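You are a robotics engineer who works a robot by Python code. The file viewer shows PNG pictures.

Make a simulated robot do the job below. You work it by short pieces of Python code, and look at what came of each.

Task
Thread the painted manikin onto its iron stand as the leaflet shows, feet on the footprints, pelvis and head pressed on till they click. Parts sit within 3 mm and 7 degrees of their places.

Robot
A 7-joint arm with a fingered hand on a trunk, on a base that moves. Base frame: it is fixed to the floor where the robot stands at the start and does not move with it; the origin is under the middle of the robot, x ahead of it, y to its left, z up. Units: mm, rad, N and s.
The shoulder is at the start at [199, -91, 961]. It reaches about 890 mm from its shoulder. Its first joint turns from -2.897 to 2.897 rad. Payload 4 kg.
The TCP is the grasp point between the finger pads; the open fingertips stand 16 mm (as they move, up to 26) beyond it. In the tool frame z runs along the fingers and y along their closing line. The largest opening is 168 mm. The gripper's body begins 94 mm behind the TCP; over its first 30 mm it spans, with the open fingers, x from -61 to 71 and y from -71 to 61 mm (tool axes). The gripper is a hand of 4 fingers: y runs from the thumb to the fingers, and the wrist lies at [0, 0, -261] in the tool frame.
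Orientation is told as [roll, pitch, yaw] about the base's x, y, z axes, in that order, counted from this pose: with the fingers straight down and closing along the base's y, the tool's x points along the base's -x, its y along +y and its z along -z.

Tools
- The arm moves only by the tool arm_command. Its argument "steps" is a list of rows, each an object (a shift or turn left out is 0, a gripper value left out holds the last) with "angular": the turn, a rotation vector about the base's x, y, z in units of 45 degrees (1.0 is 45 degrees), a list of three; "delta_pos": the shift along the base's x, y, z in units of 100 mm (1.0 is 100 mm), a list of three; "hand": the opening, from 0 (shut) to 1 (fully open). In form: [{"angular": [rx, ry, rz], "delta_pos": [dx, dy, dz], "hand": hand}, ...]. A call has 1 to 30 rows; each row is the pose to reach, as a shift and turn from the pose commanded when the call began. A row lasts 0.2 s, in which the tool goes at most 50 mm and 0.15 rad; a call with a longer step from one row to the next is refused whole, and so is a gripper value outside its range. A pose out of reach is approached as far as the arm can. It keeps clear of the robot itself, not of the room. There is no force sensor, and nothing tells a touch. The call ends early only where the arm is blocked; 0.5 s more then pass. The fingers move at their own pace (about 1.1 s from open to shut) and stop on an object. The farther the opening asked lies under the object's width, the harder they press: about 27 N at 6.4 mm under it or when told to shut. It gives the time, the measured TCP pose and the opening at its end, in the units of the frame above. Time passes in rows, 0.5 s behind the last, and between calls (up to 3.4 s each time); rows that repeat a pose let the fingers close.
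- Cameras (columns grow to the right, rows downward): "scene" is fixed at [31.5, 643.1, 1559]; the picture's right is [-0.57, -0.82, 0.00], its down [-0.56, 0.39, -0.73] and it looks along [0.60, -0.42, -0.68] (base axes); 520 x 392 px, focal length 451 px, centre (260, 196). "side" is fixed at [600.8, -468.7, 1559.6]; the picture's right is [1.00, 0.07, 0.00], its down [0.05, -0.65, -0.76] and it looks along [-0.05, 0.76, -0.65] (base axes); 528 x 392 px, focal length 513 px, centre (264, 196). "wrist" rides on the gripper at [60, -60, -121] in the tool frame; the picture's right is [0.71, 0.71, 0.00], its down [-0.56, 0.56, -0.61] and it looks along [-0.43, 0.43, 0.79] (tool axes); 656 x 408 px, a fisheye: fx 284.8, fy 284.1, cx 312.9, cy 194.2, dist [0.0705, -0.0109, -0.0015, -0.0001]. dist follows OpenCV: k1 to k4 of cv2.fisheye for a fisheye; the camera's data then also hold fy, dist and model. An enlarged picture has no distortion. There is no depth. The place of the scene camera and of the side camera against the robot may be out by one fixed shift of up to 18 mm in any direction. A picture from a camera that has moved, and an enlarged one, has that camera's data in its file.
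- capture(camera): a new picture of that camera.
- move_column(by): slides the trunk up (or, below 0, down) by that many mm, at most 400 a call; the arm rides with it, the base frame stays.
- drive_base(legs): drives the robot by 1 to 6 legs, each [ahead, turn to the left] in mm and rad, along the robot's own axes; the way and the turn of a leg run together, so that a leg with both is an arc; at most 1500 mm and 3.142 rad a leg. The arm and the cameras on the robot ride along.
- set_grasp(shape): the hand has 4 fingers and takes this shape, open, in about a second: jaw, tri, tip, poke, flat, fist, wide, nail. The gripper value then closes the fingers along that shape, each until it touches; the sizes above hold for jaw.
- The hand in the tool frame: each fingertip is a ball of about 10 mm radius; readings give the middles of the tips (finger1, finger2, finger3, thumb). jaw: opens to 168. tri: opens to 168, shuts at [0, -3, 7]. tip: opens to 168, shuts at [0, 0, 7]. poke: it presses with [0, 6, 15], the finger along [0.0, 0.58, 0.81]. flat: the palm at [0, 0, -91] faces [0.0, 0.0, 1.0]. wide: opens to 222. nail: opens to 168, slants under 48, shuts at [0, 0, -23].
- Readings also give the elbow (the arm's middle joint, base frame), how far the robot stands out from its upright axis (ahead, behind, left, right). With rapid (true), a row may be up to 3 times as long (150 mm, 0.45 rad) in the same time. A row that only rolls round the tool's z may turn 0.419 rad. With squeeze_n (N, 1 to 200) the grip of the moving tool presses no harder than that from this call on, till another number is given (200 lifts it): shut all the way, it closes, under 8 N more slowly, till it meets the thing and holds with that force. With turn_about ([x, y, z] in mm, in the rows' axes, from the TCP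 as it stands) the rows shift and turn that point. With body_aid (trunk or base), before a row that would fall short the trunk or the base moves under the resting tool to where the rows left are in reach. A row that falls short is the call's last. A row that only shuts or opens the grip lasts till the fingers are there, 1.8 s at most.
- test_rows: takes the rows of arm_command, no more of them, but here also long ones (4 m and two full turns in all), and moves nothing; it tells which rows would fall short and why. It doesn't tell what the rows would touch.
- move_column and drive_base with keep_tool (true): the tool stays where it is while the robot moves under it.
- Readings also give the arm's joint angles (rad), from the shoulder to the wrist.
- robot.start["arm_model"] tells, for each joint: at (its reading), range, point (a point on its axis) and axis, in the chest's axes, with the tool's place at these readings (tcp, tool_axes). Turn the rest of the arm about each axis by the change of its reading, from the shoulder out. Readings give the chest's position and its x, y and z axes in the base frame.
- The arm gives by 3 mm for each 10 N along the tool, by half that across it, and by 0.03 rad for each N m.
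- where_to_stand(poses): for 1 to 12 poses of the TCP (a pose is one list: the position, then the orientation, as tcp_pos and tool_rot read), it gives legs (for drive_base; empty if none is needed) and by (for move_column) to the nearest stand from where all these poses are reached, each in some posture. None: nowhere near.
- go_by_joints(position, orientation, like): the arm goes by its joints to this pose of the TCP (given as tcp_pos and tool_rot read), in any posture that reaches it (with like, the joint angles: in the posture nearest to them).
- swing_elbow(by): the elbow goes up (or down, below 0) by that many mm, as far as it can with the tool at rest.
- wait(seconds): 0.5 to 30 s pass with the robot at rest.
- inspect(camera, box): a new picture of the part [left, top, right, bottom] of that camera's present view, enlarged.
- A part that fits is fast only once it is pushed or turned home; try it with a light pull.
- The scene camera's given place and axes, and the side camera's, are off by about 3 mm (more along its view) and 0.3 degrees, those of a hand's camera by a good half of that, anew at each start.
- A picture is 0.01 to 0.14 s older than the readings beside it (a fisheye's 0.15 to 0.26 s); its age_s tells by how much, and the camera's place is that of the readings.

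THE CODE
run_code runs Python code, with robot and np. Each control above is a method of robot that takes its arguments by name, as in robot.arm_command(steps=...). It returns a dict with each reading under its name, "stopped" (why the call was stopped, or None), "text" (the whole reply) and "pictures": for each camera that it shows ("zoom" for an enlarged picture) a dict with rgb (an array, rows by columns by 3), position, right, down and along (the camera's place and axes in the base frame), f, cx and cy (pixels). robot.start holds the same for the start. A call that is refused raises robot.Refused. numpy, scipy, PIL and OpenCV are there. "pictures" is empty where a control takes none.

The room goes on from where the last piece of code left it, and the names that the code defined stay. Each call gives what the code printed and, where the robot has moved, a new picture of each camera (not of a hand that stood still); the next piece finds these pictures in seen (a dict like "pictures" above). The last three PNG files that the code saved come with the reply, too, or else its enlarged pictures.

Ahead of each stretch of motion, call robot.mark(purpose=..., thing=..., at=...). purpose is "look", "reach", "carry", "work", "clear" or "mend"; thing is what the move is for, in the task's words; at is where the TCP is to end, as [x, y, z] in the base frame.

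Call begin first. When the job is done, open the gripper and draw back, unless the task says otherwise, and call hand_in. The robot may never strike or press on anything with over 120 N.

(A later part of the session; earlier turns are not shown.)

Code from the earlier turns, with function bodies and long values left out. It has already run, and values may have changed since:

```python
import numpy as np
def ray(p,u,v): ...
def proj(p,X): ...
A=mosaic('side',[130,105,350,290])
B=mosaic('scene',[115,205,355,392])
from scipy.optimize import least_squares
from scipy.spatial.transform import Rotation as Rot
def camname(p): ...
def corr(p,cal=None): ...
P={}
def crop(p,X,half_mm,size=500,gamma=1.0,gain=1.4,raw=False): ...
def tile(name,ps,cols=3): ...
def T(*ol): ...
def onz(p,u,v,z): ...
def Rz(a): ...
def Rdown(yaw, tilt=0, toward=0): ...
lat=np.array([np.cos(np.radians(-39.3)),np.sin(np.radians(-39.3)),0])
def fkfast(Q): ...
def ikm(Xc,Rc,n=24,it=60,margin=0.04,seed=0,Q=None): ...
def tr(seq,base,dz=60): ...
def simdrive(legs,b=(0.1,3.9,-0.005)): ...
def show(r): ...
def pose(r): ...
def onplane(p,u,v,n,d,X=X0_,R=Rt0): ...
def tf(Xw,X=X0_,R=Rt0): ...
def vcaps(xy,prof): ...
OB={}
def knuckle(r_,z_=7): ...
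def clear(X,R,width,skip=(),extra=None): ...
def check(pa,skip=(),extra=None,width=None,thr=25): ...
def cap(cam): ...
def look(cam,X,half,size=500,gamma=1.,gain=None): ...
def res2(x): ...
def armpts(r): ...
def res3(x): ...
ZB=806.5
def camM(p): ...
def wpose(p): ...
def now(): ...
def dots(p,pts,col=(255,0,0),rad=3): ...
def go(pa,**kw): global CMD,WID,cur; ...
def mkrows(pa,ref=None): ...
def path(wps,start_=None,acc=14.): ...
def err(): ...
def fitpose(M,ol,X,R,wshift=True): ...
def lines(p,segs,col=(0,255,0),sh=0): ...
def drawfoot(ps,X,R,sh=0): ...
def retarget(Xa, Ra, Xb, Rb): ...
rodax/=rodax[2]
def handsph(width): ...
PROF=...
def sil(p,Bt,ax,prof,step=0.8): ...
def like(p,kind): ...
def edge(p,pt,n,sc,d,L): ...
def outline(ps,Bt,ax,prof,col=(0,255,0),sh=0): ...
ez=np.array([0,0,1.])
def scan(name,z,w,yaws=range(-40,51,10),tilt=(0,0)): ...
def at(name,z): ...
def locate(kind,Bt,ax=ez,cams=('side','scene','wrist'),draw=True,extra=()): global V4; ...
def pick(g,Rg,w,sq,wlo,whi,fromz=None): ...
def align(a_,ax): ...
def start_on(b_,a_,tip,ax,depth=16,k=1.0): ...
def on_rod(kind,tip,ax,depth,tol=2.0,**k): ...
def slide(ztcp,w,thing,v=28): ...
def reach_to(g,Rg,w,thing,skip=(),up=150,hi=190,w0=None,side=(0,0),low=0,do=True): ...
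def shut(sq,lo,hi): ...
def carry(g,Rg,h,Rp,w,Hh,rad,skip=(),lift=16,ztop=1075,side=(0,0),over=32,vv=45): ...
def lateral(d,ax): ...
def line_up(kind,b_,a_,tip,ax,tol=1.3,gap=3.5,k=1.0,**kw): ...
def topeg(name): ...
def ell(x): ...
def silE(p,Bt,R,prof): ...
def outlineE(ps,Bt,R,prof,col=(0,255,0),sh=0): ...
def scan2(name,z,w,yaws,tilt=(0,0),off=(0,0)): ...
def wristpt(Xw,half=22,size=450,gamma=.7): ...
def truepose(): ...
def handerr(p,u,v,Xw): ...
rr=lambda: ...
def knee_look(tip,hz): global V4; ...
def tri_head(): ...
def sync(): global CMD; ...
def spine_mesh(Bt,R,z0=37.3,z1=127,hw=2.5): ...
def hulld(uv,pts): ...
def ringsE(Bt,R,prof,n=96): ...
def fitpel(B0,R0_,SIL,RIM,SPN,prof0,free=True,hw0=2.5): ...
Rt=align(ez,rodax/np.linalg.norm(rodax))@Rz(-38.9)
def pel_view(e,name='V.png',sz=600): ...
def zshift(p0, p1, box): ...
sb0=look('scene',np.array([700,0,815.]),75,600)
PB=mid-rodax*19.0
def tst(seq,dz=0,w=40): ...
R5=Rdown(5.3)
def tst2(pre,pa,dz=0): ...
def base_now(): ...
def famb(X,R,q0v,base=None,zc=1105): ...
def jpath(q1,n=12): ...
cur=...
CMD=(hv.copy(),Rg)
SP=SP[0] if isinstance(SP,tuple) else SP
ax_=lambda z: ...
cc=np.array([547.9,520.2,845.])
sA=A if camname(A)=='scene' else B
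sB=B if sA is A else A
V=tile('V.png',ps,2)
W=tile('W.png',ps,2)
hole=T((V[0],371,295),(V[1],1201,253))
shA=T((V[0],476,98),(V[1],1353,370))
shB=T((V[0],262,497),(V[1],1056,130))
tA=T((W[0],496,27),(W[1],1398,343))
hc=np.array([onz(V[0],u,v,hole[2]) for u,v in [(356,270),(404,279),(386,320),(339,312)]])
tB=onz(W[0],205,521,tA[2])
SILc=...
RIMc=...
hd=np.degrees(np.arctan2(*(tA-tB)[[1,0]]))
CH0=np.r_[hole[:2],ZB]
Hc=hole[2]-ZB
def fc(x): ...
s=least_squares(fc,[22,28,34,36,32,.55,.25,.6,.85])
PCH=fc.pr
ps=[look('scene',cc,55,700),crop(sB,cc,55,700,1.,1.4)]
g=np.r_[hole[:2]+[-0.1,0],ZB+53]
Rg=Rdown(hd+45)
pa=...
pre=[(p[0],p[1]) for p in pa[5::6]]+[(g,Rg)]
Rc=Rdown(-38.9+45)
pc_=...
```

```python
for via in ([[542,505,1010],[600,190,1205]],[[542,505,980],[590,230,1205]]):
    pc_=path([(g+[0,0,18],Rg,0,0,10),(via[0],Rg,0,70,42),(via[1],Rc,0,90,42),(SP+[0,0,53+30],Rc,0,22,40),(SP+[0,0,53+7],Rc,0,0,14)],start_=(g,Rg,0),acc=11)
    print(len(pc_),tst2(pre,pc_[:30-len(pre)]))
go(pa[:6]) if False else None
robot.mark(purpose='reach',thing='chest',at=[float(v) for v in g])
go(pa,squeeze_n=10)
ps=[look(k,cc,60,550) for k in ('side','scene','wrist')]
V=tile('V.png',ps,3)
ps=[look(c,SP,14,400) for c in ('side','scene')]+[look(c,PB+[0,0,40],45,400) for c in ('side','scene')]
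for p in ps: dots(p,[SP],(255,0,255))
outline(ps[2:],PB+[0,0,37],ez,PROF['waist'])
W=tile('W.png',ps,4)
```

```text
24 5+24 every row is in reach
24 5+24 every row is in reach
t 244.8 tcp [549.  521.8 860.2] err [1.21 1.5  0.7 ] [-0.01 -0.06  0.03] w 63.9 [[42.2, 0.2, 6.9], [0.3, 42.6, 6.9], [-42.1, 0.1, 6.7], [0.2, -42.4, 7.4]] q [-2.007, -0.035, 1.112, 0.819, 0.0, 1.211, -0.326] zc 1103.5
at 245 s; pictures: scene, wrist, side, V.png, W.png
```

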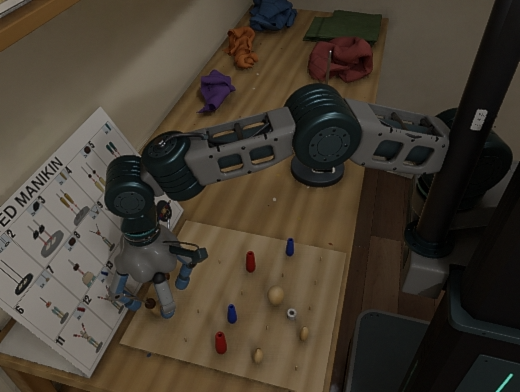

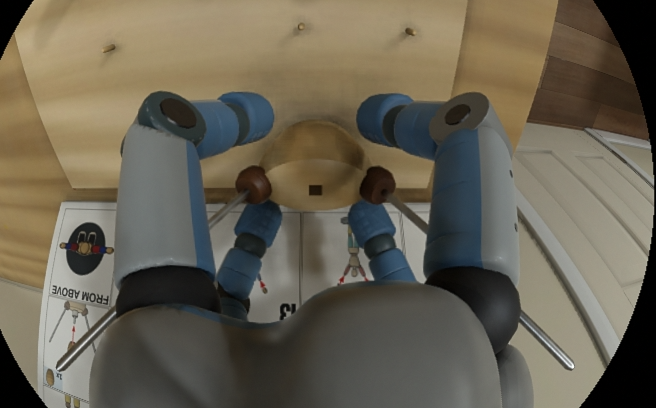

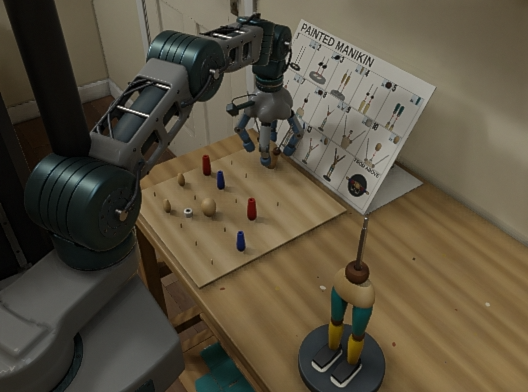

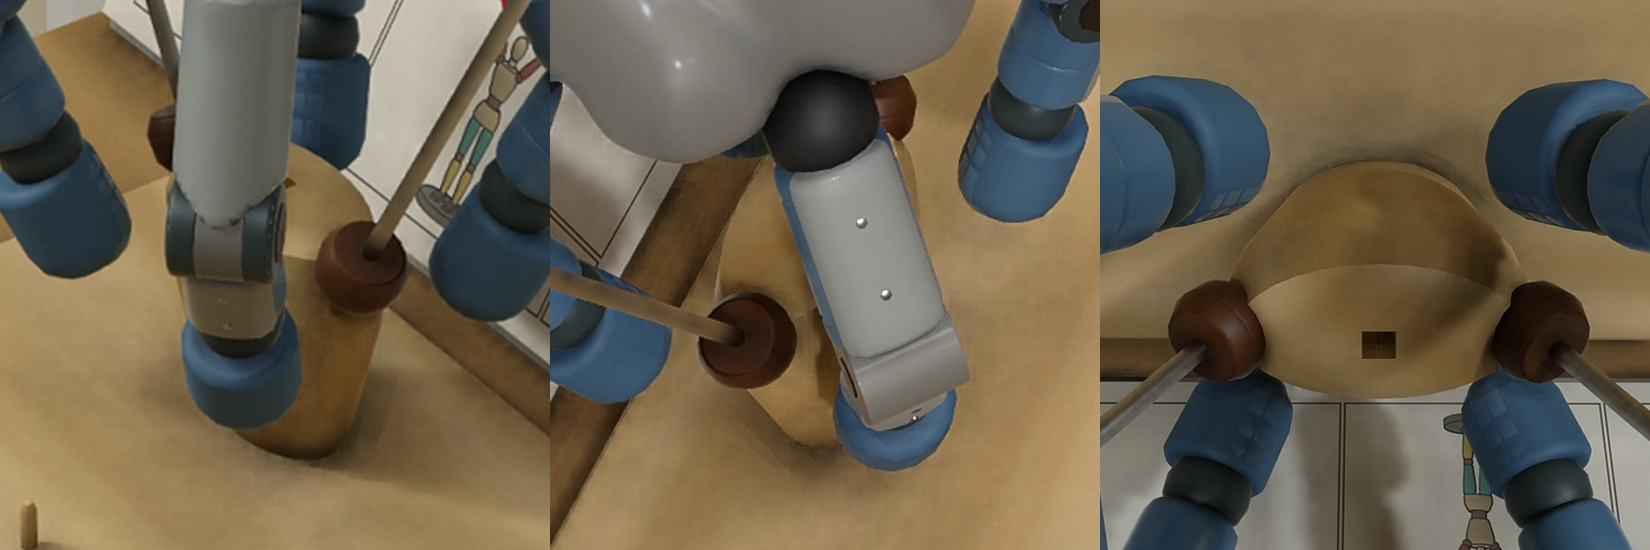

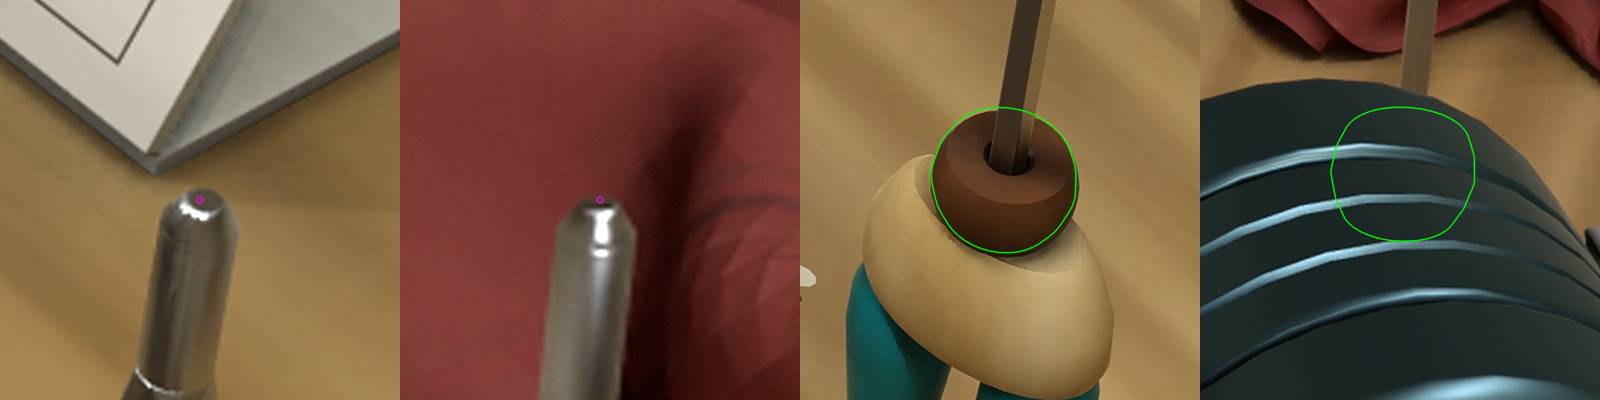

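```python
okg=shut(6,35,58);print(okg,rr())
pc_=path([(g+[0,0,18],Rg,0,0,10),([542,505,1000],Rg,0,70,42),([598,200,1205],Rc,0,90,42),(SP+[0,0,53+30],Rc,0,22,40),(SP+[0,0,53+8],Rc,0,0,14)],acc=11)
def tl(X,R0c=Rg,g0=g): return (np.array(X)-g0)@R0c
exc=np.array([np.r_[tl(x),r] for x,r in [(CH0+[0,0,12],14),(CH0+[0,0,30],22),(tA,2),(tB,2),((tA+shA)/2,2),((tB+shB)/2,2),(shA,10),(shB,10)]])
ok=check(pc_,skip=('chest','arms'),width=46,extra=exc)
if okg and ok:
    robot.mark(purpose='carry',thing='chest',at=[float(v) for v in PB+[0,0,55+53]])
    go(pc_);print(rr())
    e=SP+[0,0,8];c=e+[0,0,30]
    ps=[look('side',c,55,800),look('scene',c,55,800),look('wrist',c+[0,0,10],55,800),look('side',c+[0,0,50],130,800)]
    V=tile('V.png',ps,2)
```

```text
t 246.1 tcp [548.8 521.9 860.4] err [1.01 1.6  0.9 ] [-0.01 -0.06  0.03] w 40.3 [[30.2, 0.1, 6.8], [-0.2, 32.5, 7.3], [-31.3, 0.3, 7.3], [0.5, -28.9, 6.2]] q [-2.009, -0.035, 1.112, 0.82, 0.0, 1.21, -0.326] zc 1103.5
True 30.726635885952764
24 rows; clearances {'spine': (np.float64(4.1), 23), 'board': (np.float64(4.4), 0)}
every row is in reach
t 251.3 tcp [ 700.5    0.  1187.3] err [ 1.18 -0.22 -1.95] [ 0.22  0.08 -0.2 ] w 39.1 [[30.4, 0.2, 5.9], [-0.2, 32.5, 7.3], [-29.9, 0.3, 7.3], [0.9, -27.5, 6.6]] q [-1.182, 0.054, -0.087, 1.504, 0.021, 1.723, -1.459] zc 1104.0
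30.07937539414774
at 251 s; pictures: scene, wrist, side, V.png
```

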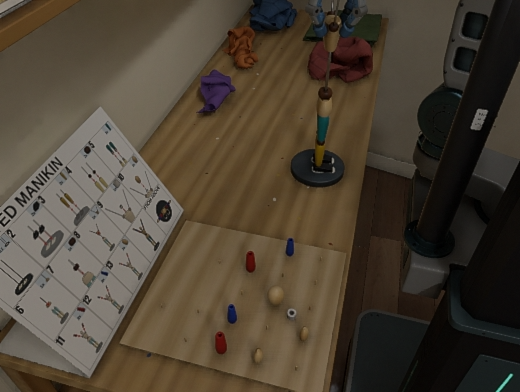

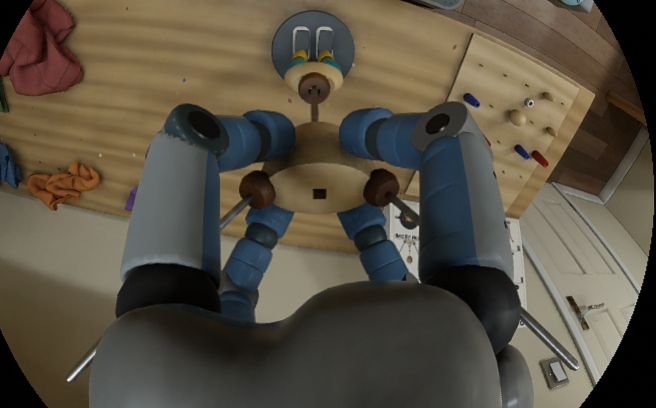

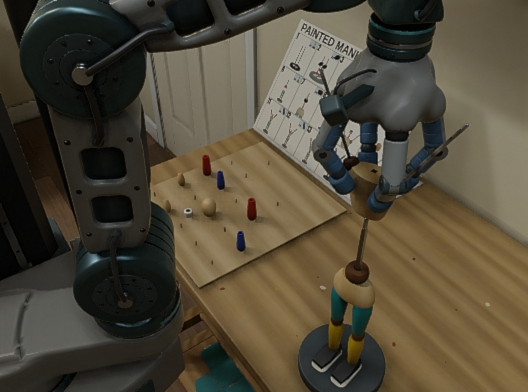

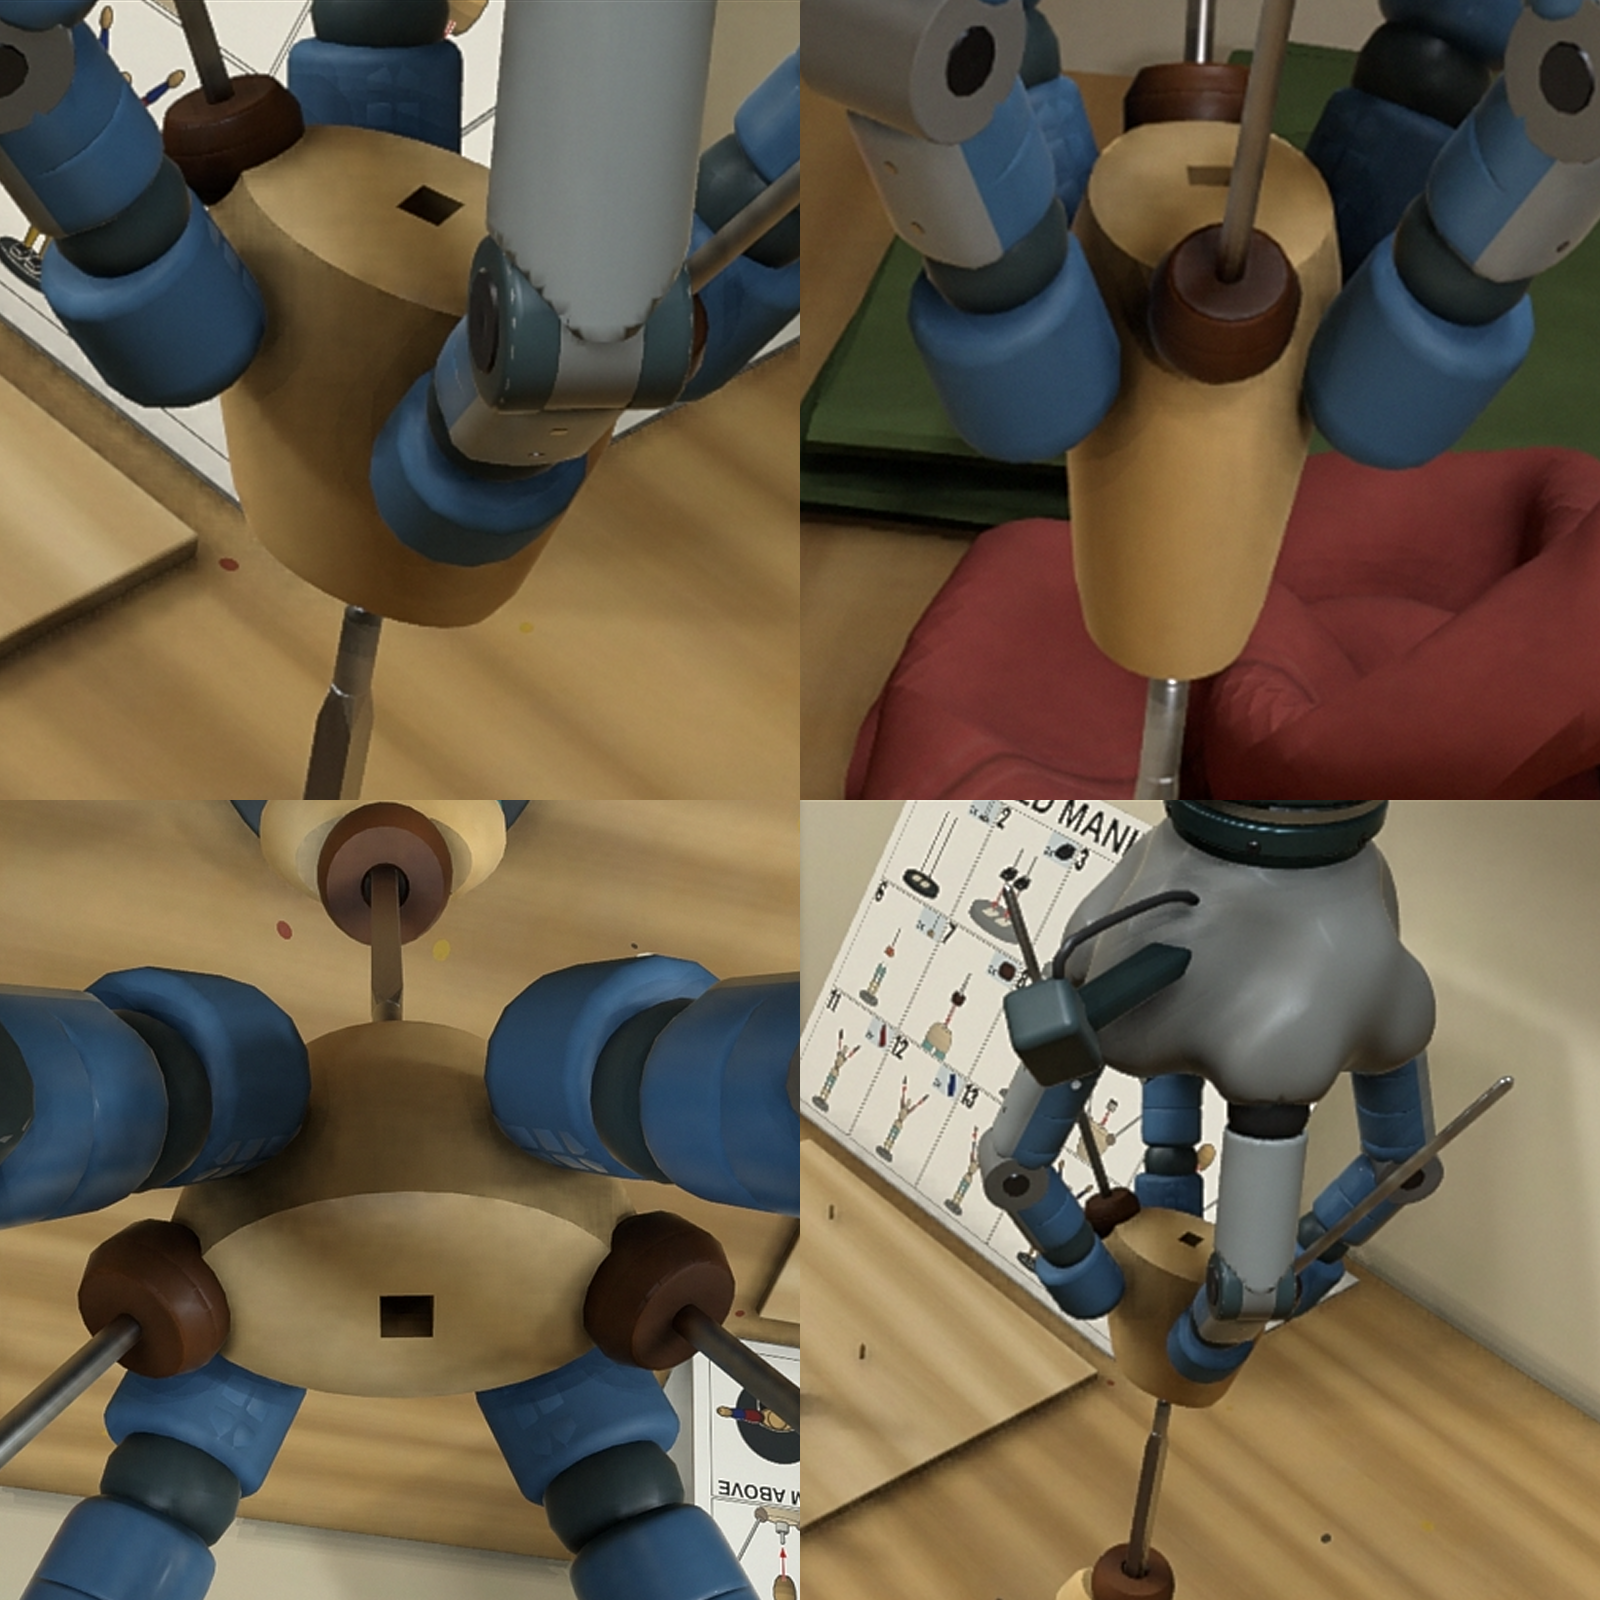

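```python
MC={'hole':(0,0,62.95),'shA':(34,0,63.7),'shB':(-34,0,63.7),'tA':(85.4,0,161.4),'tB':(-85.4,0,161.4)}
def fitch(B0,R0_,KP,SIL,prof):
    def f(x):
        R=Rot.from_rotvec(np.radians(x[3:6])).as_matrix()@R0_;Bt=B0+x[:3];r=[x[6:9]*.3]
        for k,p,u,v in KP:
            o,d=ray(corr(p),u,v)
            if camname(p)=='wrist': o=o+x[6:9]
            r.append(np.cross(Bt+R@np.array(MC[k],float)-o,d))
        for p,pts in SIL:
            q=corr(p);sh=x[6:9] if camname(p)=='wrist' else 0;sc=p['f']/((Bt-q['position'])@q['along'])
            r.append(.6*hulld(proj(q,ringsE(Bt-sh,R,prof)),pts)/sc)
        return np.concatenate(r)
    s=least_squares(f,np.zeros(9));R=Rot.from_rotvec(np.radians(s.x[3:6])).as_matrix()@R0_
    print('bottom',B0+s.x[:3],'rot',s.x[3:6],'wshift',s.x[6:9],'kp res',np.linalg.norm(s.fun[3:3+3*len(KP)].reshape(-1,3),axis=1),'sil',s.fun[3+3*len(KP):]/.6)
    return B0+s.x[:3],R
KP=[('hole',V[0],430,205),('shB',V[0],220,96),('shB',V[1],1232,275),('hole',V[2],407,1316),('shA',V[2],135,1322),('shB',V[2],682,1316),('tA',V[3],1509,1081),('tB',V[3],1006,886)]
SILc=[(V[0],[(222,410),(235,480),(250,525),(280,566),(340,602),(400,621),(450,627),(485,620),(510,596),(550,535),(605,445)]),(V[1],[(1068,470),(1076,580),(1086,632),(1110,662),(1160,679),(1205,675),(1238,656),(1270,580),(1305,460)]),(V[2],[(315,1042),(350,1026),(400,1019),(450,1025),(485,1040)])]
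Bc,Rch=fitch(e,Rz(-38.9),KP,SILc,PCH);print(Bc-SP,Bc-pose(cur)[0])
```

```text
bottom [ 699.18    2.61 1135.23] rot [-0.2  -0.12  0.82] wshift [-1.65 -0.16  0.05] kp res [0.13 0.38 0.65 0.19 0.26 0.32 0.17 0.47] sil [-0.37 -0.51 -0.02  0.24 -0.01 -0.26 -0.06  0.59 -0.19 -0.16  0.06 -0.27 -0.22  0.33  0.27 -0.2  -0.21  0.35  0.1  -0.04 -0.37  0.32  0.42  0.37 -0.32]
[-0.13  2.39  6.98] [ -1.32   2.61 -52.07]
at 251 s; pictures: none, as the robot has not moved
```

```python
X1=CMD[0]+[0.1,-2.1,0];R1=Rz(-0.8)@CMD[1];XC=X1.copy()
pa=path([(X1-rodax*3,R1,0,1,4),(X1-rodax*19,R1,0,0,6)],acc=6)
print(tst2([],pa));go(pa)
def ch_view(e,name='V.png',sz=600):
    c=e+[0,0,28]
    ps=[look('side',c,55,sz),look('scene',c,55,sz),look('wrist',c+[0,0,10],55,sz)]
    outlineE(ps,e,Rt,PCH)
    for p in ps: dots(p,[e+Rt@np.array(v,float) for v in MC.values()],(255,0,255))
    return tile(name,ps,3)
V=ch_view(SP-rodax*12)
pa=path([(X1-rodax*97,R1,0,0,12)],acc=6);print(tst2([],pa))
```

```text
0+5 every row is in reach
t 252.7 tcp [ 700.3   -1.7 1172. ] err [0.78 0.25 1.75] [0.06 0.01 0.09] w 40.0 [[30.4, 0.2, 5.9], [-0.2, 32.5, 7.3], [-29.9, 0.3, 7.3], [0.9, -27.5, 6.6]] q [-1.204, 0.093, -0.105, 1.585, 0.028, 1.66, -1.473] zc 1104.7
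0+9 every row is in reach
at 253 s; pictures: scene, wrist, side, V.png
```

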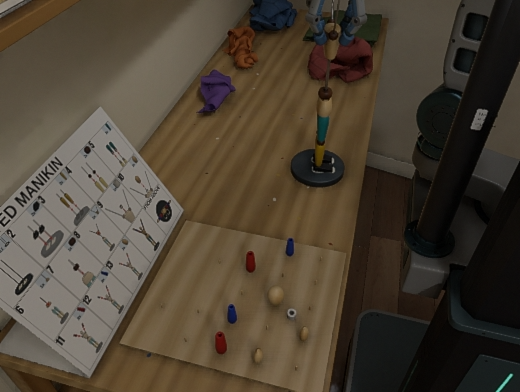

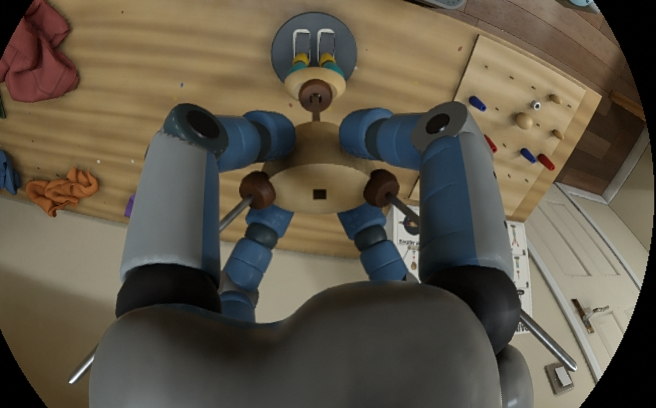

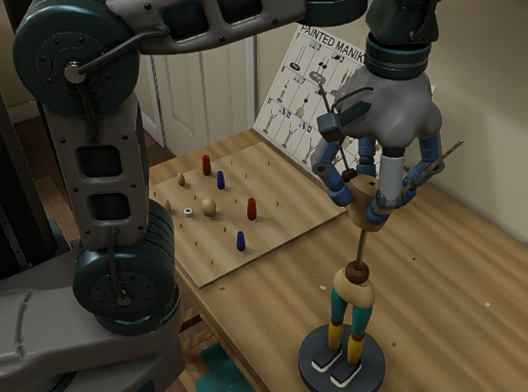

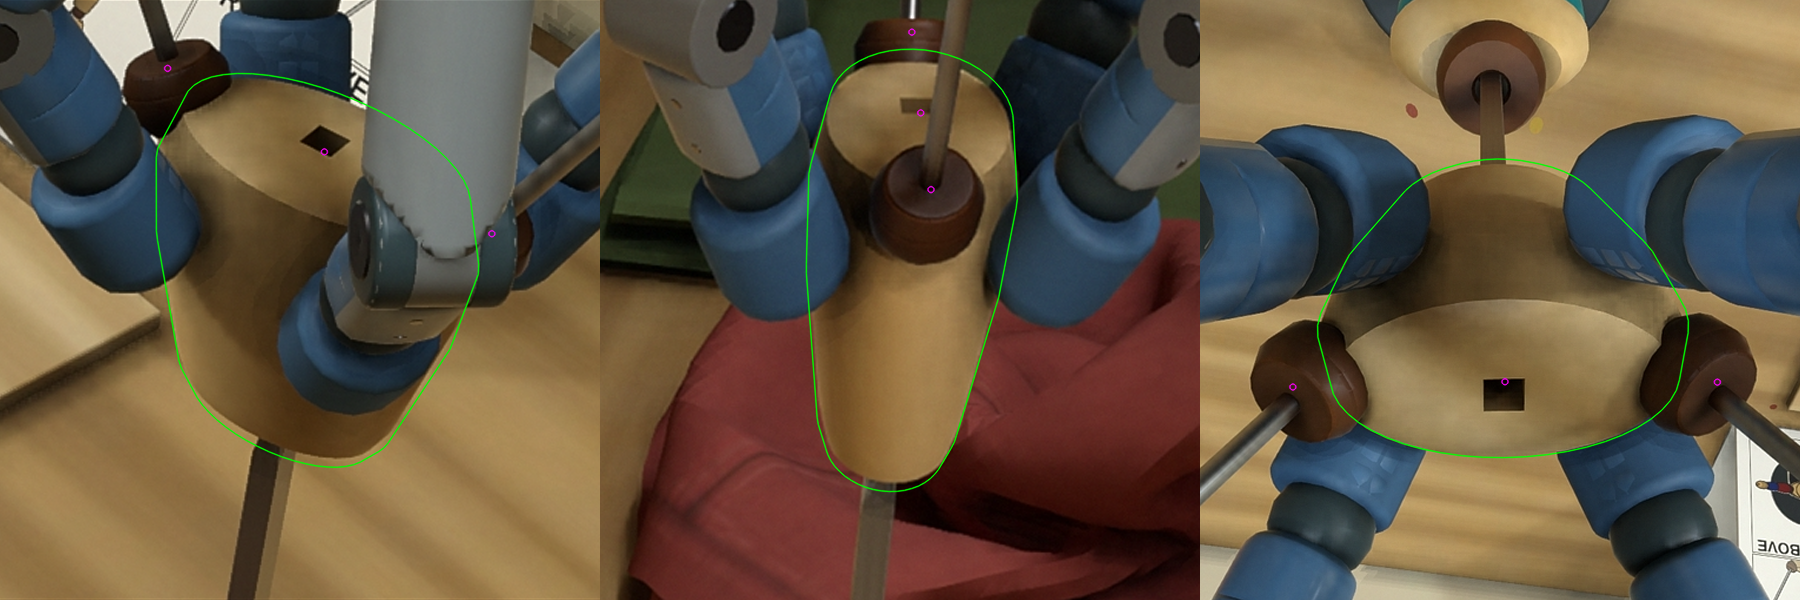

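```python
pa=path([(XC-rodax*36,R1,0,2,6),(XC-rodax*90,R1,0,2,11),(XC-rodax*98.5,R1,0,0,5)],acc=6);print(tst2([],pa))
go(pa);print(rr())
V=ch_view(SP-rodax*91)
W=tile('W.png',[look(k,np.array([700,0,815.]),80,500) for k in ('side','scene')]+[sb0 if False else look('side',SP,14,500)],3)
```

```text
0+12 every row is in reach
t 255.6 tcp [ 697.6   -1.7 1092.2] err [-2.36  0.55  1.45] [ 0.18 -0.04  0.09] w 40.4 [[30.4, 0.2, 5.9], [-0.2, 32.5, 7.3], [-29.9, 0.3, 7.3], [0.9, -27.5, 6.6]] q [-1.194, 0.093, -0.133, 1.888, -0.019, 1.384, -1.438] zc 1104.7
30.07937539414774
at 256 s; pictures: scene, wrist, side, V.png, W.png
```

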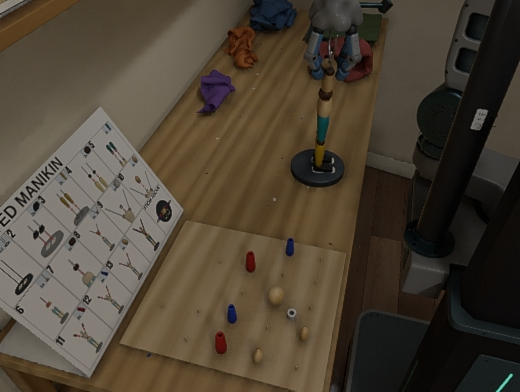

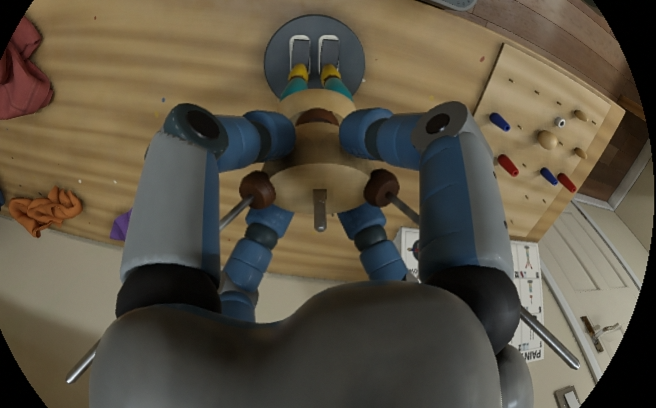

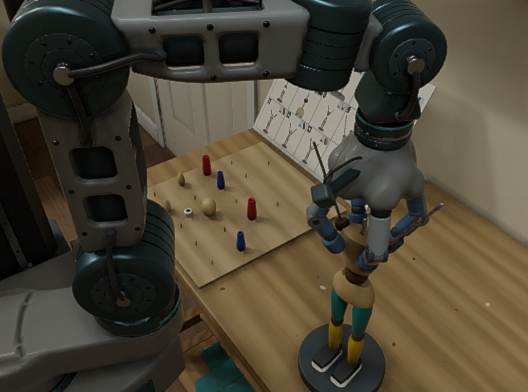

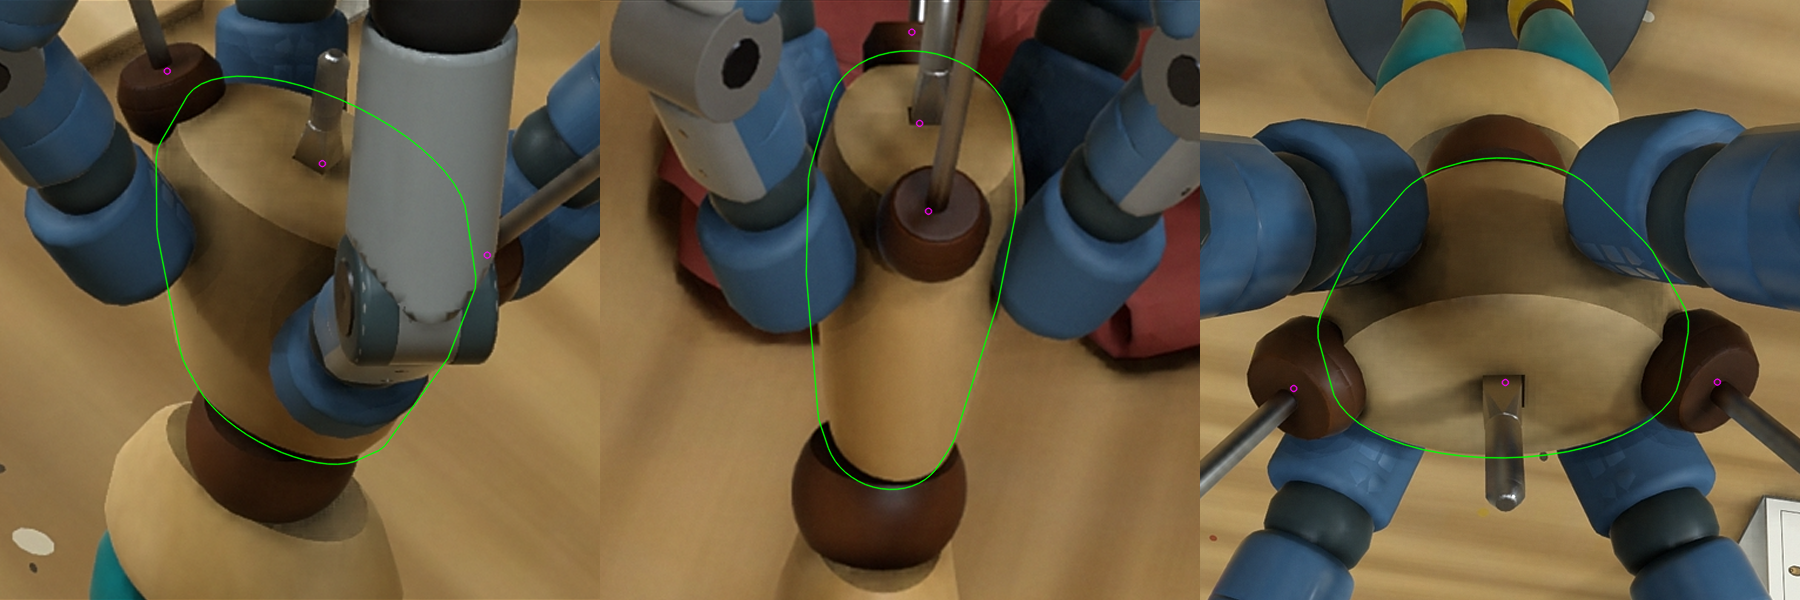

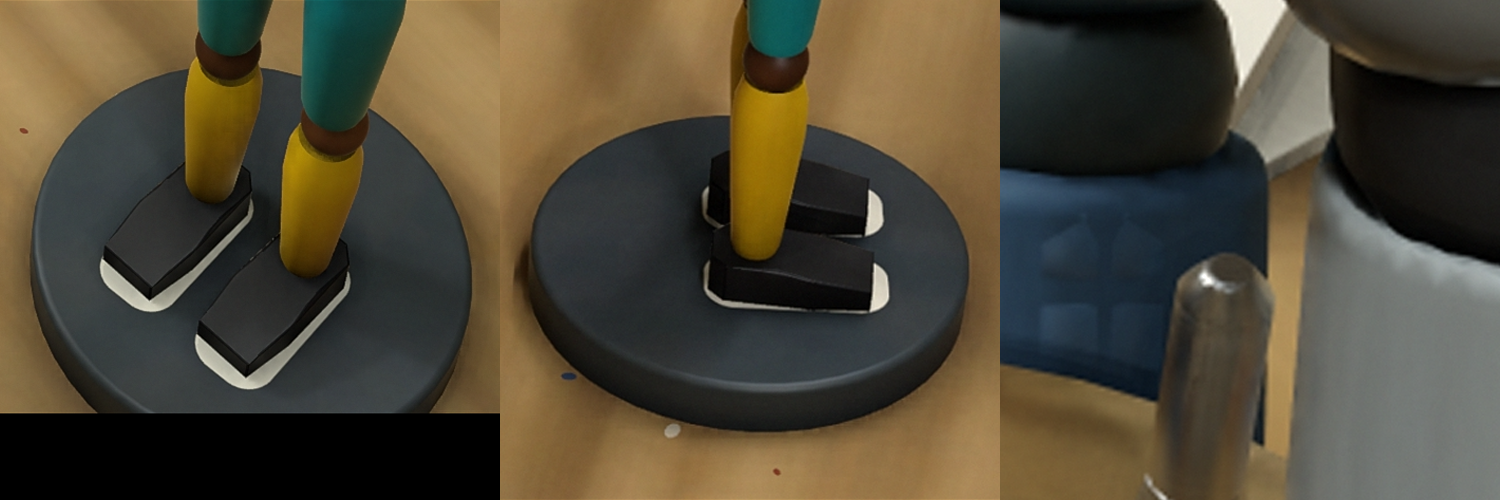

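```python
robot.mark(purpose='clear',thing='chest',at=[float(v) for v in SP+[0,0,40]])
go([(CMD[0],CMD[1],62)],squeeze_n=10)
V=ch_view(SP-rodax*91.5,sz=500)
nk=at('neck',ZB+7);hdp=at('head',ZB+21)
ps=[look('scene',nk,14,500),crop(sB,nk,14,500,1.,1.4),look('scene',hdp,30,500),crop(sB,hdp,30,500,1.,1.4)]
W=tile('W.png',ps,4)
print(P['neck'],P['head'],OB['head'],OB['neck'])
```

```text
t 256.8 tcp [ 697.3   -1.8 1092.4] err [-2.66  0.45  1.65] [0.06 0.01 0.09] w 63.3 [[41.4, -0.8, 6.5], [0.2, 40.9, 6.9], [-40.4, 0.2, 6.4], [-0.7, -41.0, 5.8]] q [-1.194, 0.091, -0.133, 1.887, -0.014, 1.386, -1.442] zc 1104.8
[388.94 329.07 820.41] [432.4  334.36 829.51] [(array([432.33, 334.51, 822.5 ]), array([432.33, 334.51, 832.5 ]), 16)] [(array([388.8 , 329.21, 812.5 ]), array([388.8 , 329.21, 813.5 ]), 9.5)]
at 257 s; pictures: scene, wrist, side, V.png, W.png
```

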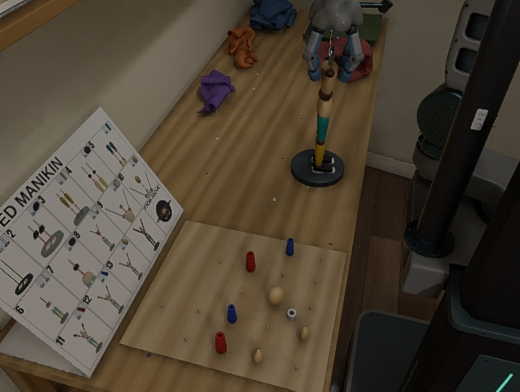

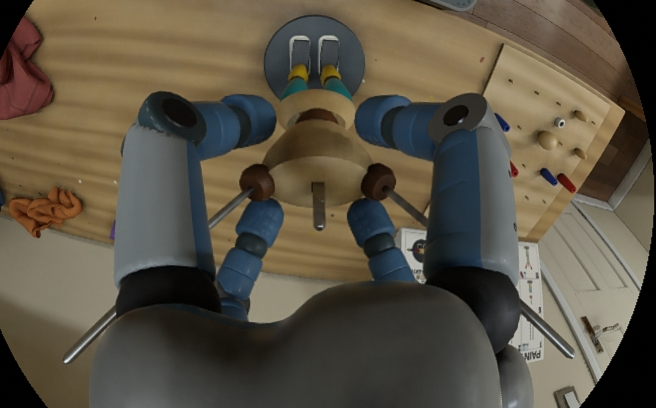

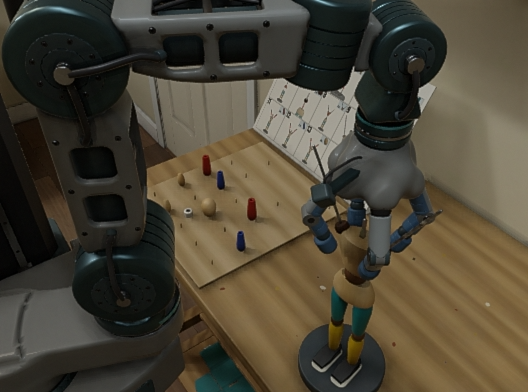

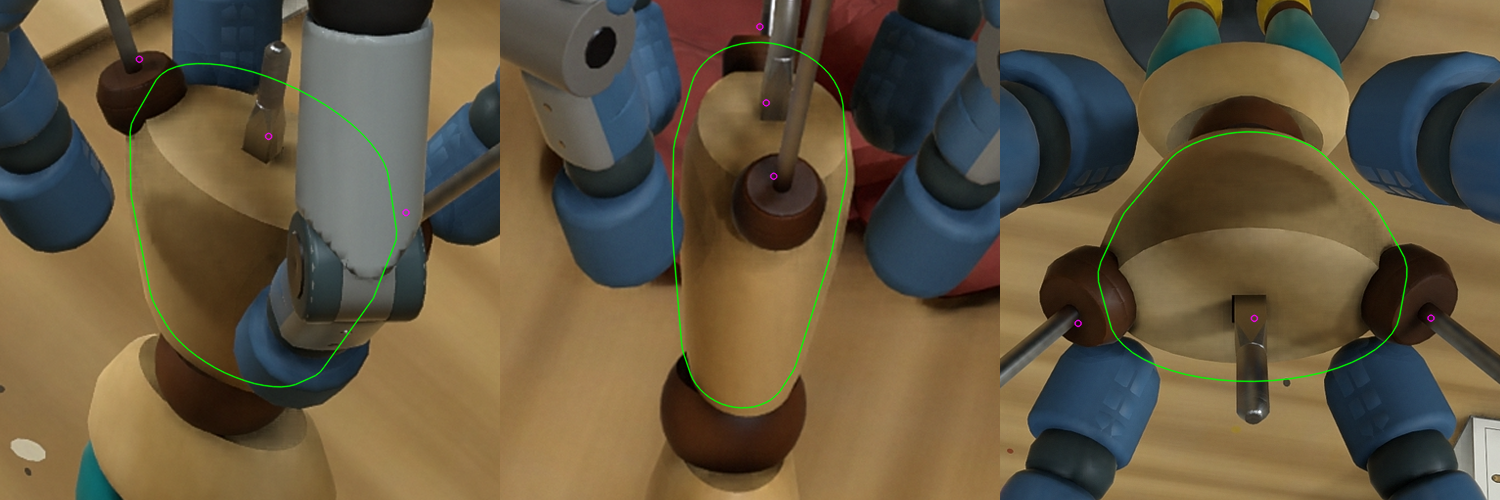

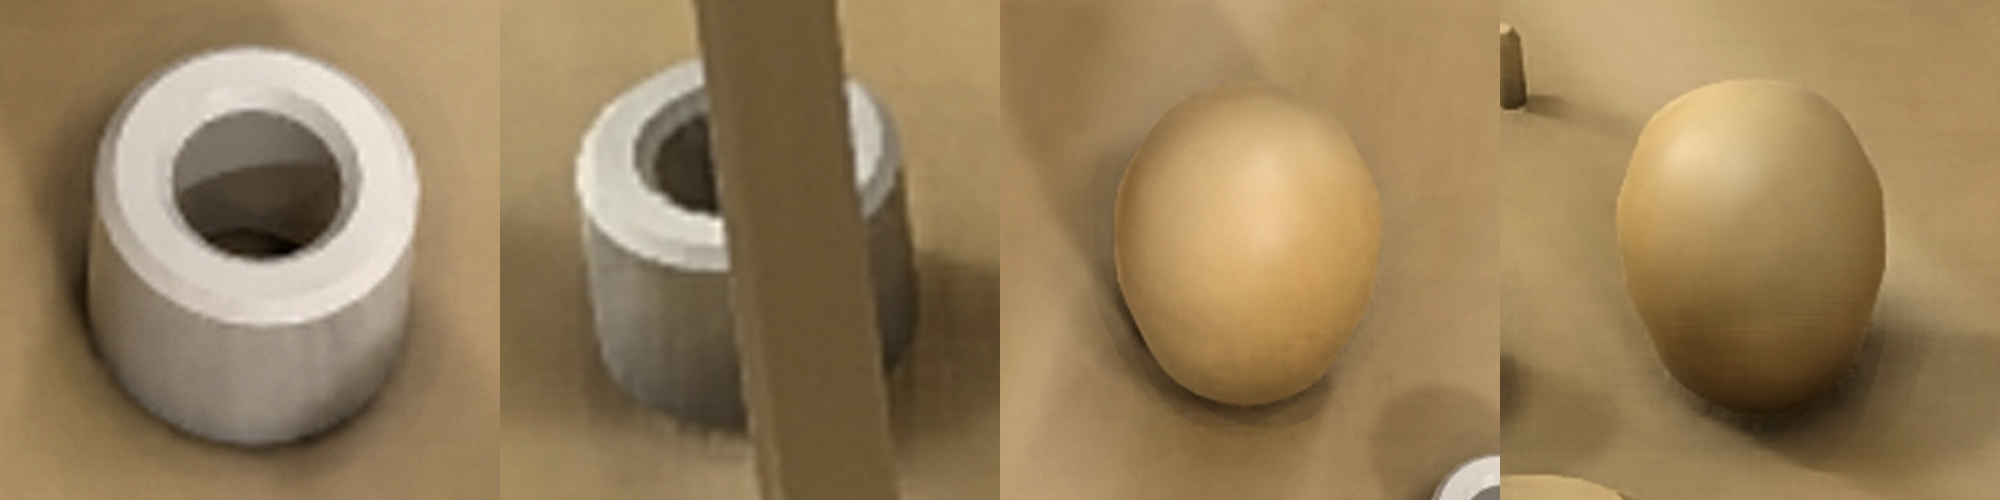

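```python
CB=SP-rodax*92.5
def chest_obs(CB,Rt):
    w_=lambda v:CB+Rt@np.array(v,float)
    OB['chest']=[(w_((13.3,0,49.5)),w_((-13.3,0,49.5)),18.7),(w_((11,0,25)),w_((-11,0,25)),16.5)]
    OB['arms']=[(w_(MC['shA']),w_(MC['tA']),2),(w_(MC['shB']),w_(MC['tB']),2),(w_((31.2,0,58.4)),w_((31.2,0,58.3)),10.5),(w_((-31.2,0,58.4)),w_((-31.2,0,58.3)),10.5)]
chest_obs(CB,Rt)
print(OB['hand2'],OB['hand1'])
for w in (25,28):
    print(w);scan2('neck',825.4,w,range(-52,-22,3))
print('head');scan2('head',837,44,range(-60,31,10))
```

```text
[(array([340.65, 339.29, 815.5 ]), array([340.65, 339.29, 831.5 ]), 9)] [(array([353.86, 430.29, 815.5 ]), array([353.86, 430.29, 831.5 ]), 9)]
25
-52 [('head', -5), ('p_knee2', 8), ('peg6', 10)]
-49 [('head', -3), ('p_knee2', 8), ('peg6', 9)]
-46 [('head', -1), ('peg6', 7), ('hand2', 8)]
-43 [('head', 0), ('peg6', 6), ('hand2', 6)]
-40 [('head', 2), ('hand2', 5), ('peg6', 5)]
-37 [('head', 2), ('hand2', 3), ('peg6', 3)]
-34 [('head', 1), ('hand2', 1), ('peg6', 2)]
-31 [('head', -1), ('hand2', 0), ('peg6', 1)]
-28 [('head', -2), ('hand2', -2), ('peg6', 0)]
-25 [('head', -4), ('hand2', -3), ('peg6', -1)]
28
-52 [('head', -5), ('p_knee2', 7), ('peg6', 10)]
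-49 [('head', -3), ('p_knee2', 7), ('peg6', 9)]
-46 [('head', -2), ('p_knee2', 7), ('peg6', 7)]
-43 [('head', 0), ('peg6', 6), ('hand2', 6)]
-40 [('head', 2), ('hand2', 4), ('peg6', 4)]
-37 [('head', 2), ('hand2', 2), ('peg6', 3)]
-34 [('head', 1), ('hand2', 1), ('peg6', 2)]
-31 [('head', -1), ('hand2', -1), ('peg6', 0)]
-28 [('head', -2), ('hand2', -2), ('peg6', -1)]
-25 [('head', -4), ('hand2', -4), ('peg6', -2)]
head
-60 [('neck', 3), ('peg2', 16), ('peg1', 17)]
-50 [('neck', 7), ('peg2', 15), ('peg1', 16)]
-40 [('neck', 12), ('peg1', 17), ('peg2', 17)]
-30 [('neck', 9), ('peg1', 20), ('peg2', 20)]
-20 [('neck', 4), ('red2', 24), ('peg1', 24)]
-10 [('neck', 0), ('red2', 19), ('blue1', 22)]
0 [('neck', -2), ('red2', 18), ('blue1', 23)]
10 [('neck', -3), ('red2', 21), ('peg2', 24)]
20 [('neck', -1), ('peg2', 19), ('peg1', 20)]
30 [('neck', 3), ('peg2', 16), ('peg1', 17)]
at 257 s; pictures: none, as the robot has not moved
```

```python
g=np.array([388.6,329.1,825.6]);Rg=Rdown(-39);Rc=Rdown(6.1)
A0=np.r_[SP[:2]+[-0.5,-0.8],1162]
pa=path([(A0,Rc,58,16,32),(A0-lat*175,Rc,54,35,40),(np.r_[g[:2]+[14,-14],1030],Rg,26,110,45),(g+[0,0,75],Rg,26,10,35),(g+[0,0,48],Rg,26,0,14)])
ok=check(pa);print(np.array([p[0] for p in pa]).round())
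pre=[(p[0],p[1]) for p in pa[5::6]]+[(g+[0,0,48],Rg)]
pd=path([(g,Rg,26,0,8)],start_=(g+[0,0,48],Rg,26))
print(tst2(pre,pd))
```

```text
22 rows; clearances {'chest': (np.float64(2.7), 0), 'arms': (np.float64(5.7), 1), 'head': (np.float64(17.8), 21), 'spine': (np.float64(22.8), 2), 'hand2': (np.float64(24.0), 21)}
every row is in reach
[[ 700.   -2. 1099.]
 [ 699.   -2. 1121.]
 [ 699.   -1. 1148.]
 [ 689.    8. 1162.]
 [ 668.   24. 1162.]
 [ 639.   49. 1162.]
 [ 608.   74. 1162.]
 [ 582.   96. 1162.]
 [ 560.  116. 1156.]
 [ 542.  138. 1144.]
 [ 520.  166. 1126.]
 [ 495.  197. 1106.]
 [ 470.  229. 1086.]
 [ 446.  260. 1064.]
 [ 426.  285. 1041.]
 [ 409.  307. 1012.]
 [ 397.  321.  974.]
 [ 393.  325.  939.]
 [ 390.  328.  913.]
 [ 389.  329.  897.]
 [ 389.  329.  882.]
 [ 389.  329.  874.]]
4+7 would fall short: row 3 (row 3: the arm would meet the robot's body; short by 139.0 mm and 0.262 rad; another posture of the arm reaches the last pose; with body_aid the robot looks for a place from which the rows are in reach)
at 257 s; pictures: scene, wrist, side
```

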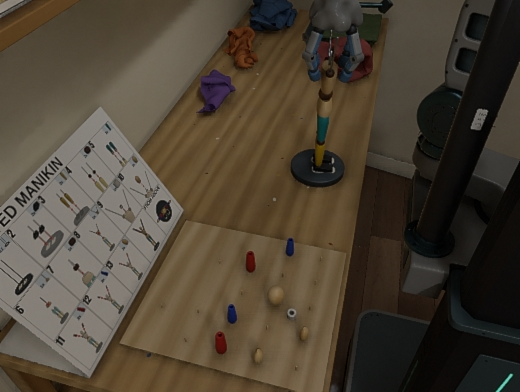

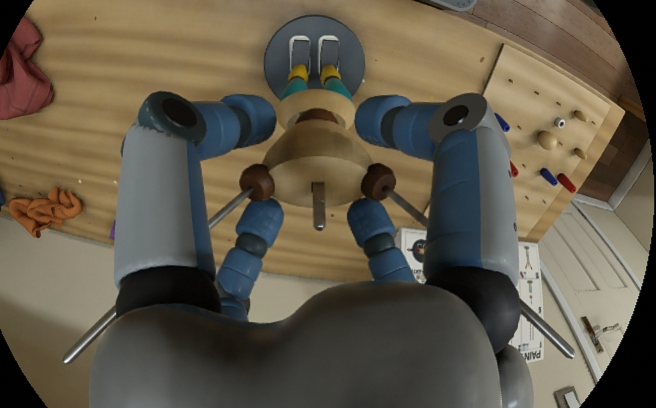

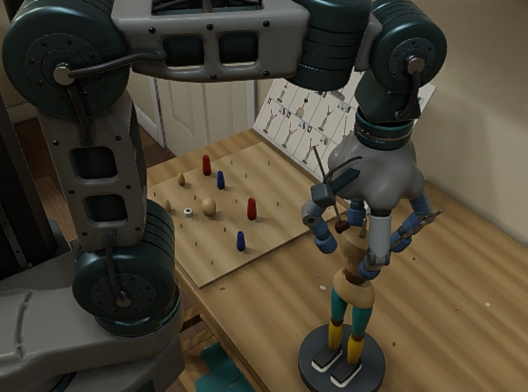

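```python
print(tst2([],pa+pd))
b0=base_now();fwd=np.array([np.cos(np.radians(b0[2])),np.sin(np.radians(b0[2]))])
def bAt(d): return (b0[0]+fwd[0]*d,b0[1]+fwd[1]*d,b0[2])
def mastd(Q):
    _,_,p,_=fkfast(Q);pts=np.concatenate([np.linspace(p[:,i],p[:,i+1],10) for i in range(1,6)]);return np.linalg.norm(pts[...,:2]-[-63,162],axis=2).min(0)
def feas(X,R,d,zc=1104,n=40):
    b=bAt(d);Rb=Rz(b[2]);Q,E=ikm(Rb.T@(np.array(X,float)-[b[0],b[1],zc]),Rb.T@R,n=n,it=80)
    k=E<1.5
    if not k.any(): return None,E.min()
    m=mastd(Q[k]);return Q[k][m.argmax()],m.max()
axR=Rt@np.array([51.4,0,97.7]);axR/=np.linalg.norm(axR);axL=Rt@np.array([-51.4,0,97.7]);axL/=np.linalg.norm(axL)
tipR=CB+Rt@MC['tA'];tipL=CB+Rt@MC['tB']
RL=Rdown(6.1,27.75,141.1);RR=Rdown(6.1,27.75,-38.9)
jobs={'neck':(g,Rg),'head':(at('head',837),Rdown(-40)),'spine':(SP+[0,0,40],Rc),'red1':(at('red1',830),Rdown(0)),'red2':(at('red2',830),Rdown(0)),'blue1':(at('blue1',830),Rdown(0)),'blue2':(at('blue2',830),Rdown(0)),'hand1':(at('hand1',828),Rdown(0)),'hand2':(at('hand2',828),Rdown(0)),'Lhov':(tipL+axL*38,RL),'Llow':(tipL-axL*70,RL),'Rhov':(tipR+axR*38,RR),'Rlow':(tipR-axR*70,RR)}
ds=[-200,-150,-100,-50,0,100,200,300,400,500,600,700]
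print('      ',*['%5d'%d for d in ds])
for k,(X,R) in jobs.items():
    out=[]
    for d in ds:
        q,m=feas(X,R,d);out.append('%5d'%m if q is not None else '%5s'%('-%d'%m))
    print('%6s'%k,*out)
```

```text
0+29 would fall short: row 13 (row 13: the arm would meet the robot's body; short by 20.0 mm and 0.052 rad; another posture of the arm reaches the last pose; with body_aid the robot looks for a place from which the rows are in reach)
        -200  -150  -100   -50     0   100   200   300   400   500   600   700
  neck   172   149   129   110    96   124   155   107   -31   -85  -144  -209
  head   195   173   153   135   120   110   141   100   -31   -85  -139  -203
 spine   312   323   322   312   296   253   207   163   128    97    88   -26
  red1   163   146   134   122   109    91   -17   -66  -122  -181  -241  -320
  red2   232   213   194   175   158   130   105    91   -26   -74  -128  -187
 blue1   184   167   150   136   124    97    92   -36   -88  -143  -203  -271
 blue2   253   230   206   183   162   127   102   135   101   -17   -71  -126
 hand1   143   126   113   101   118    97   101   -42   -98  -160  -220  -292
 hand2   138   115   104    89   105   143   171   110   -43   -98  -171  -229
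  Lhov    45    38    40    38    30    -3   -20   -36   -55   -76  -106  -146
  Llow   279   253   224   185   138    47    -2   -12   -15   -28   -57   -93
  Rhov  -118  -104   -90   -80   -70   -56   -45   -30   -19   -10    -6   -10
  Rlow   -63   -48   -36   -24   -17   -10   -10   -13    -2   176   126    62
at 257 s; pictures: scene, wrist, side
```

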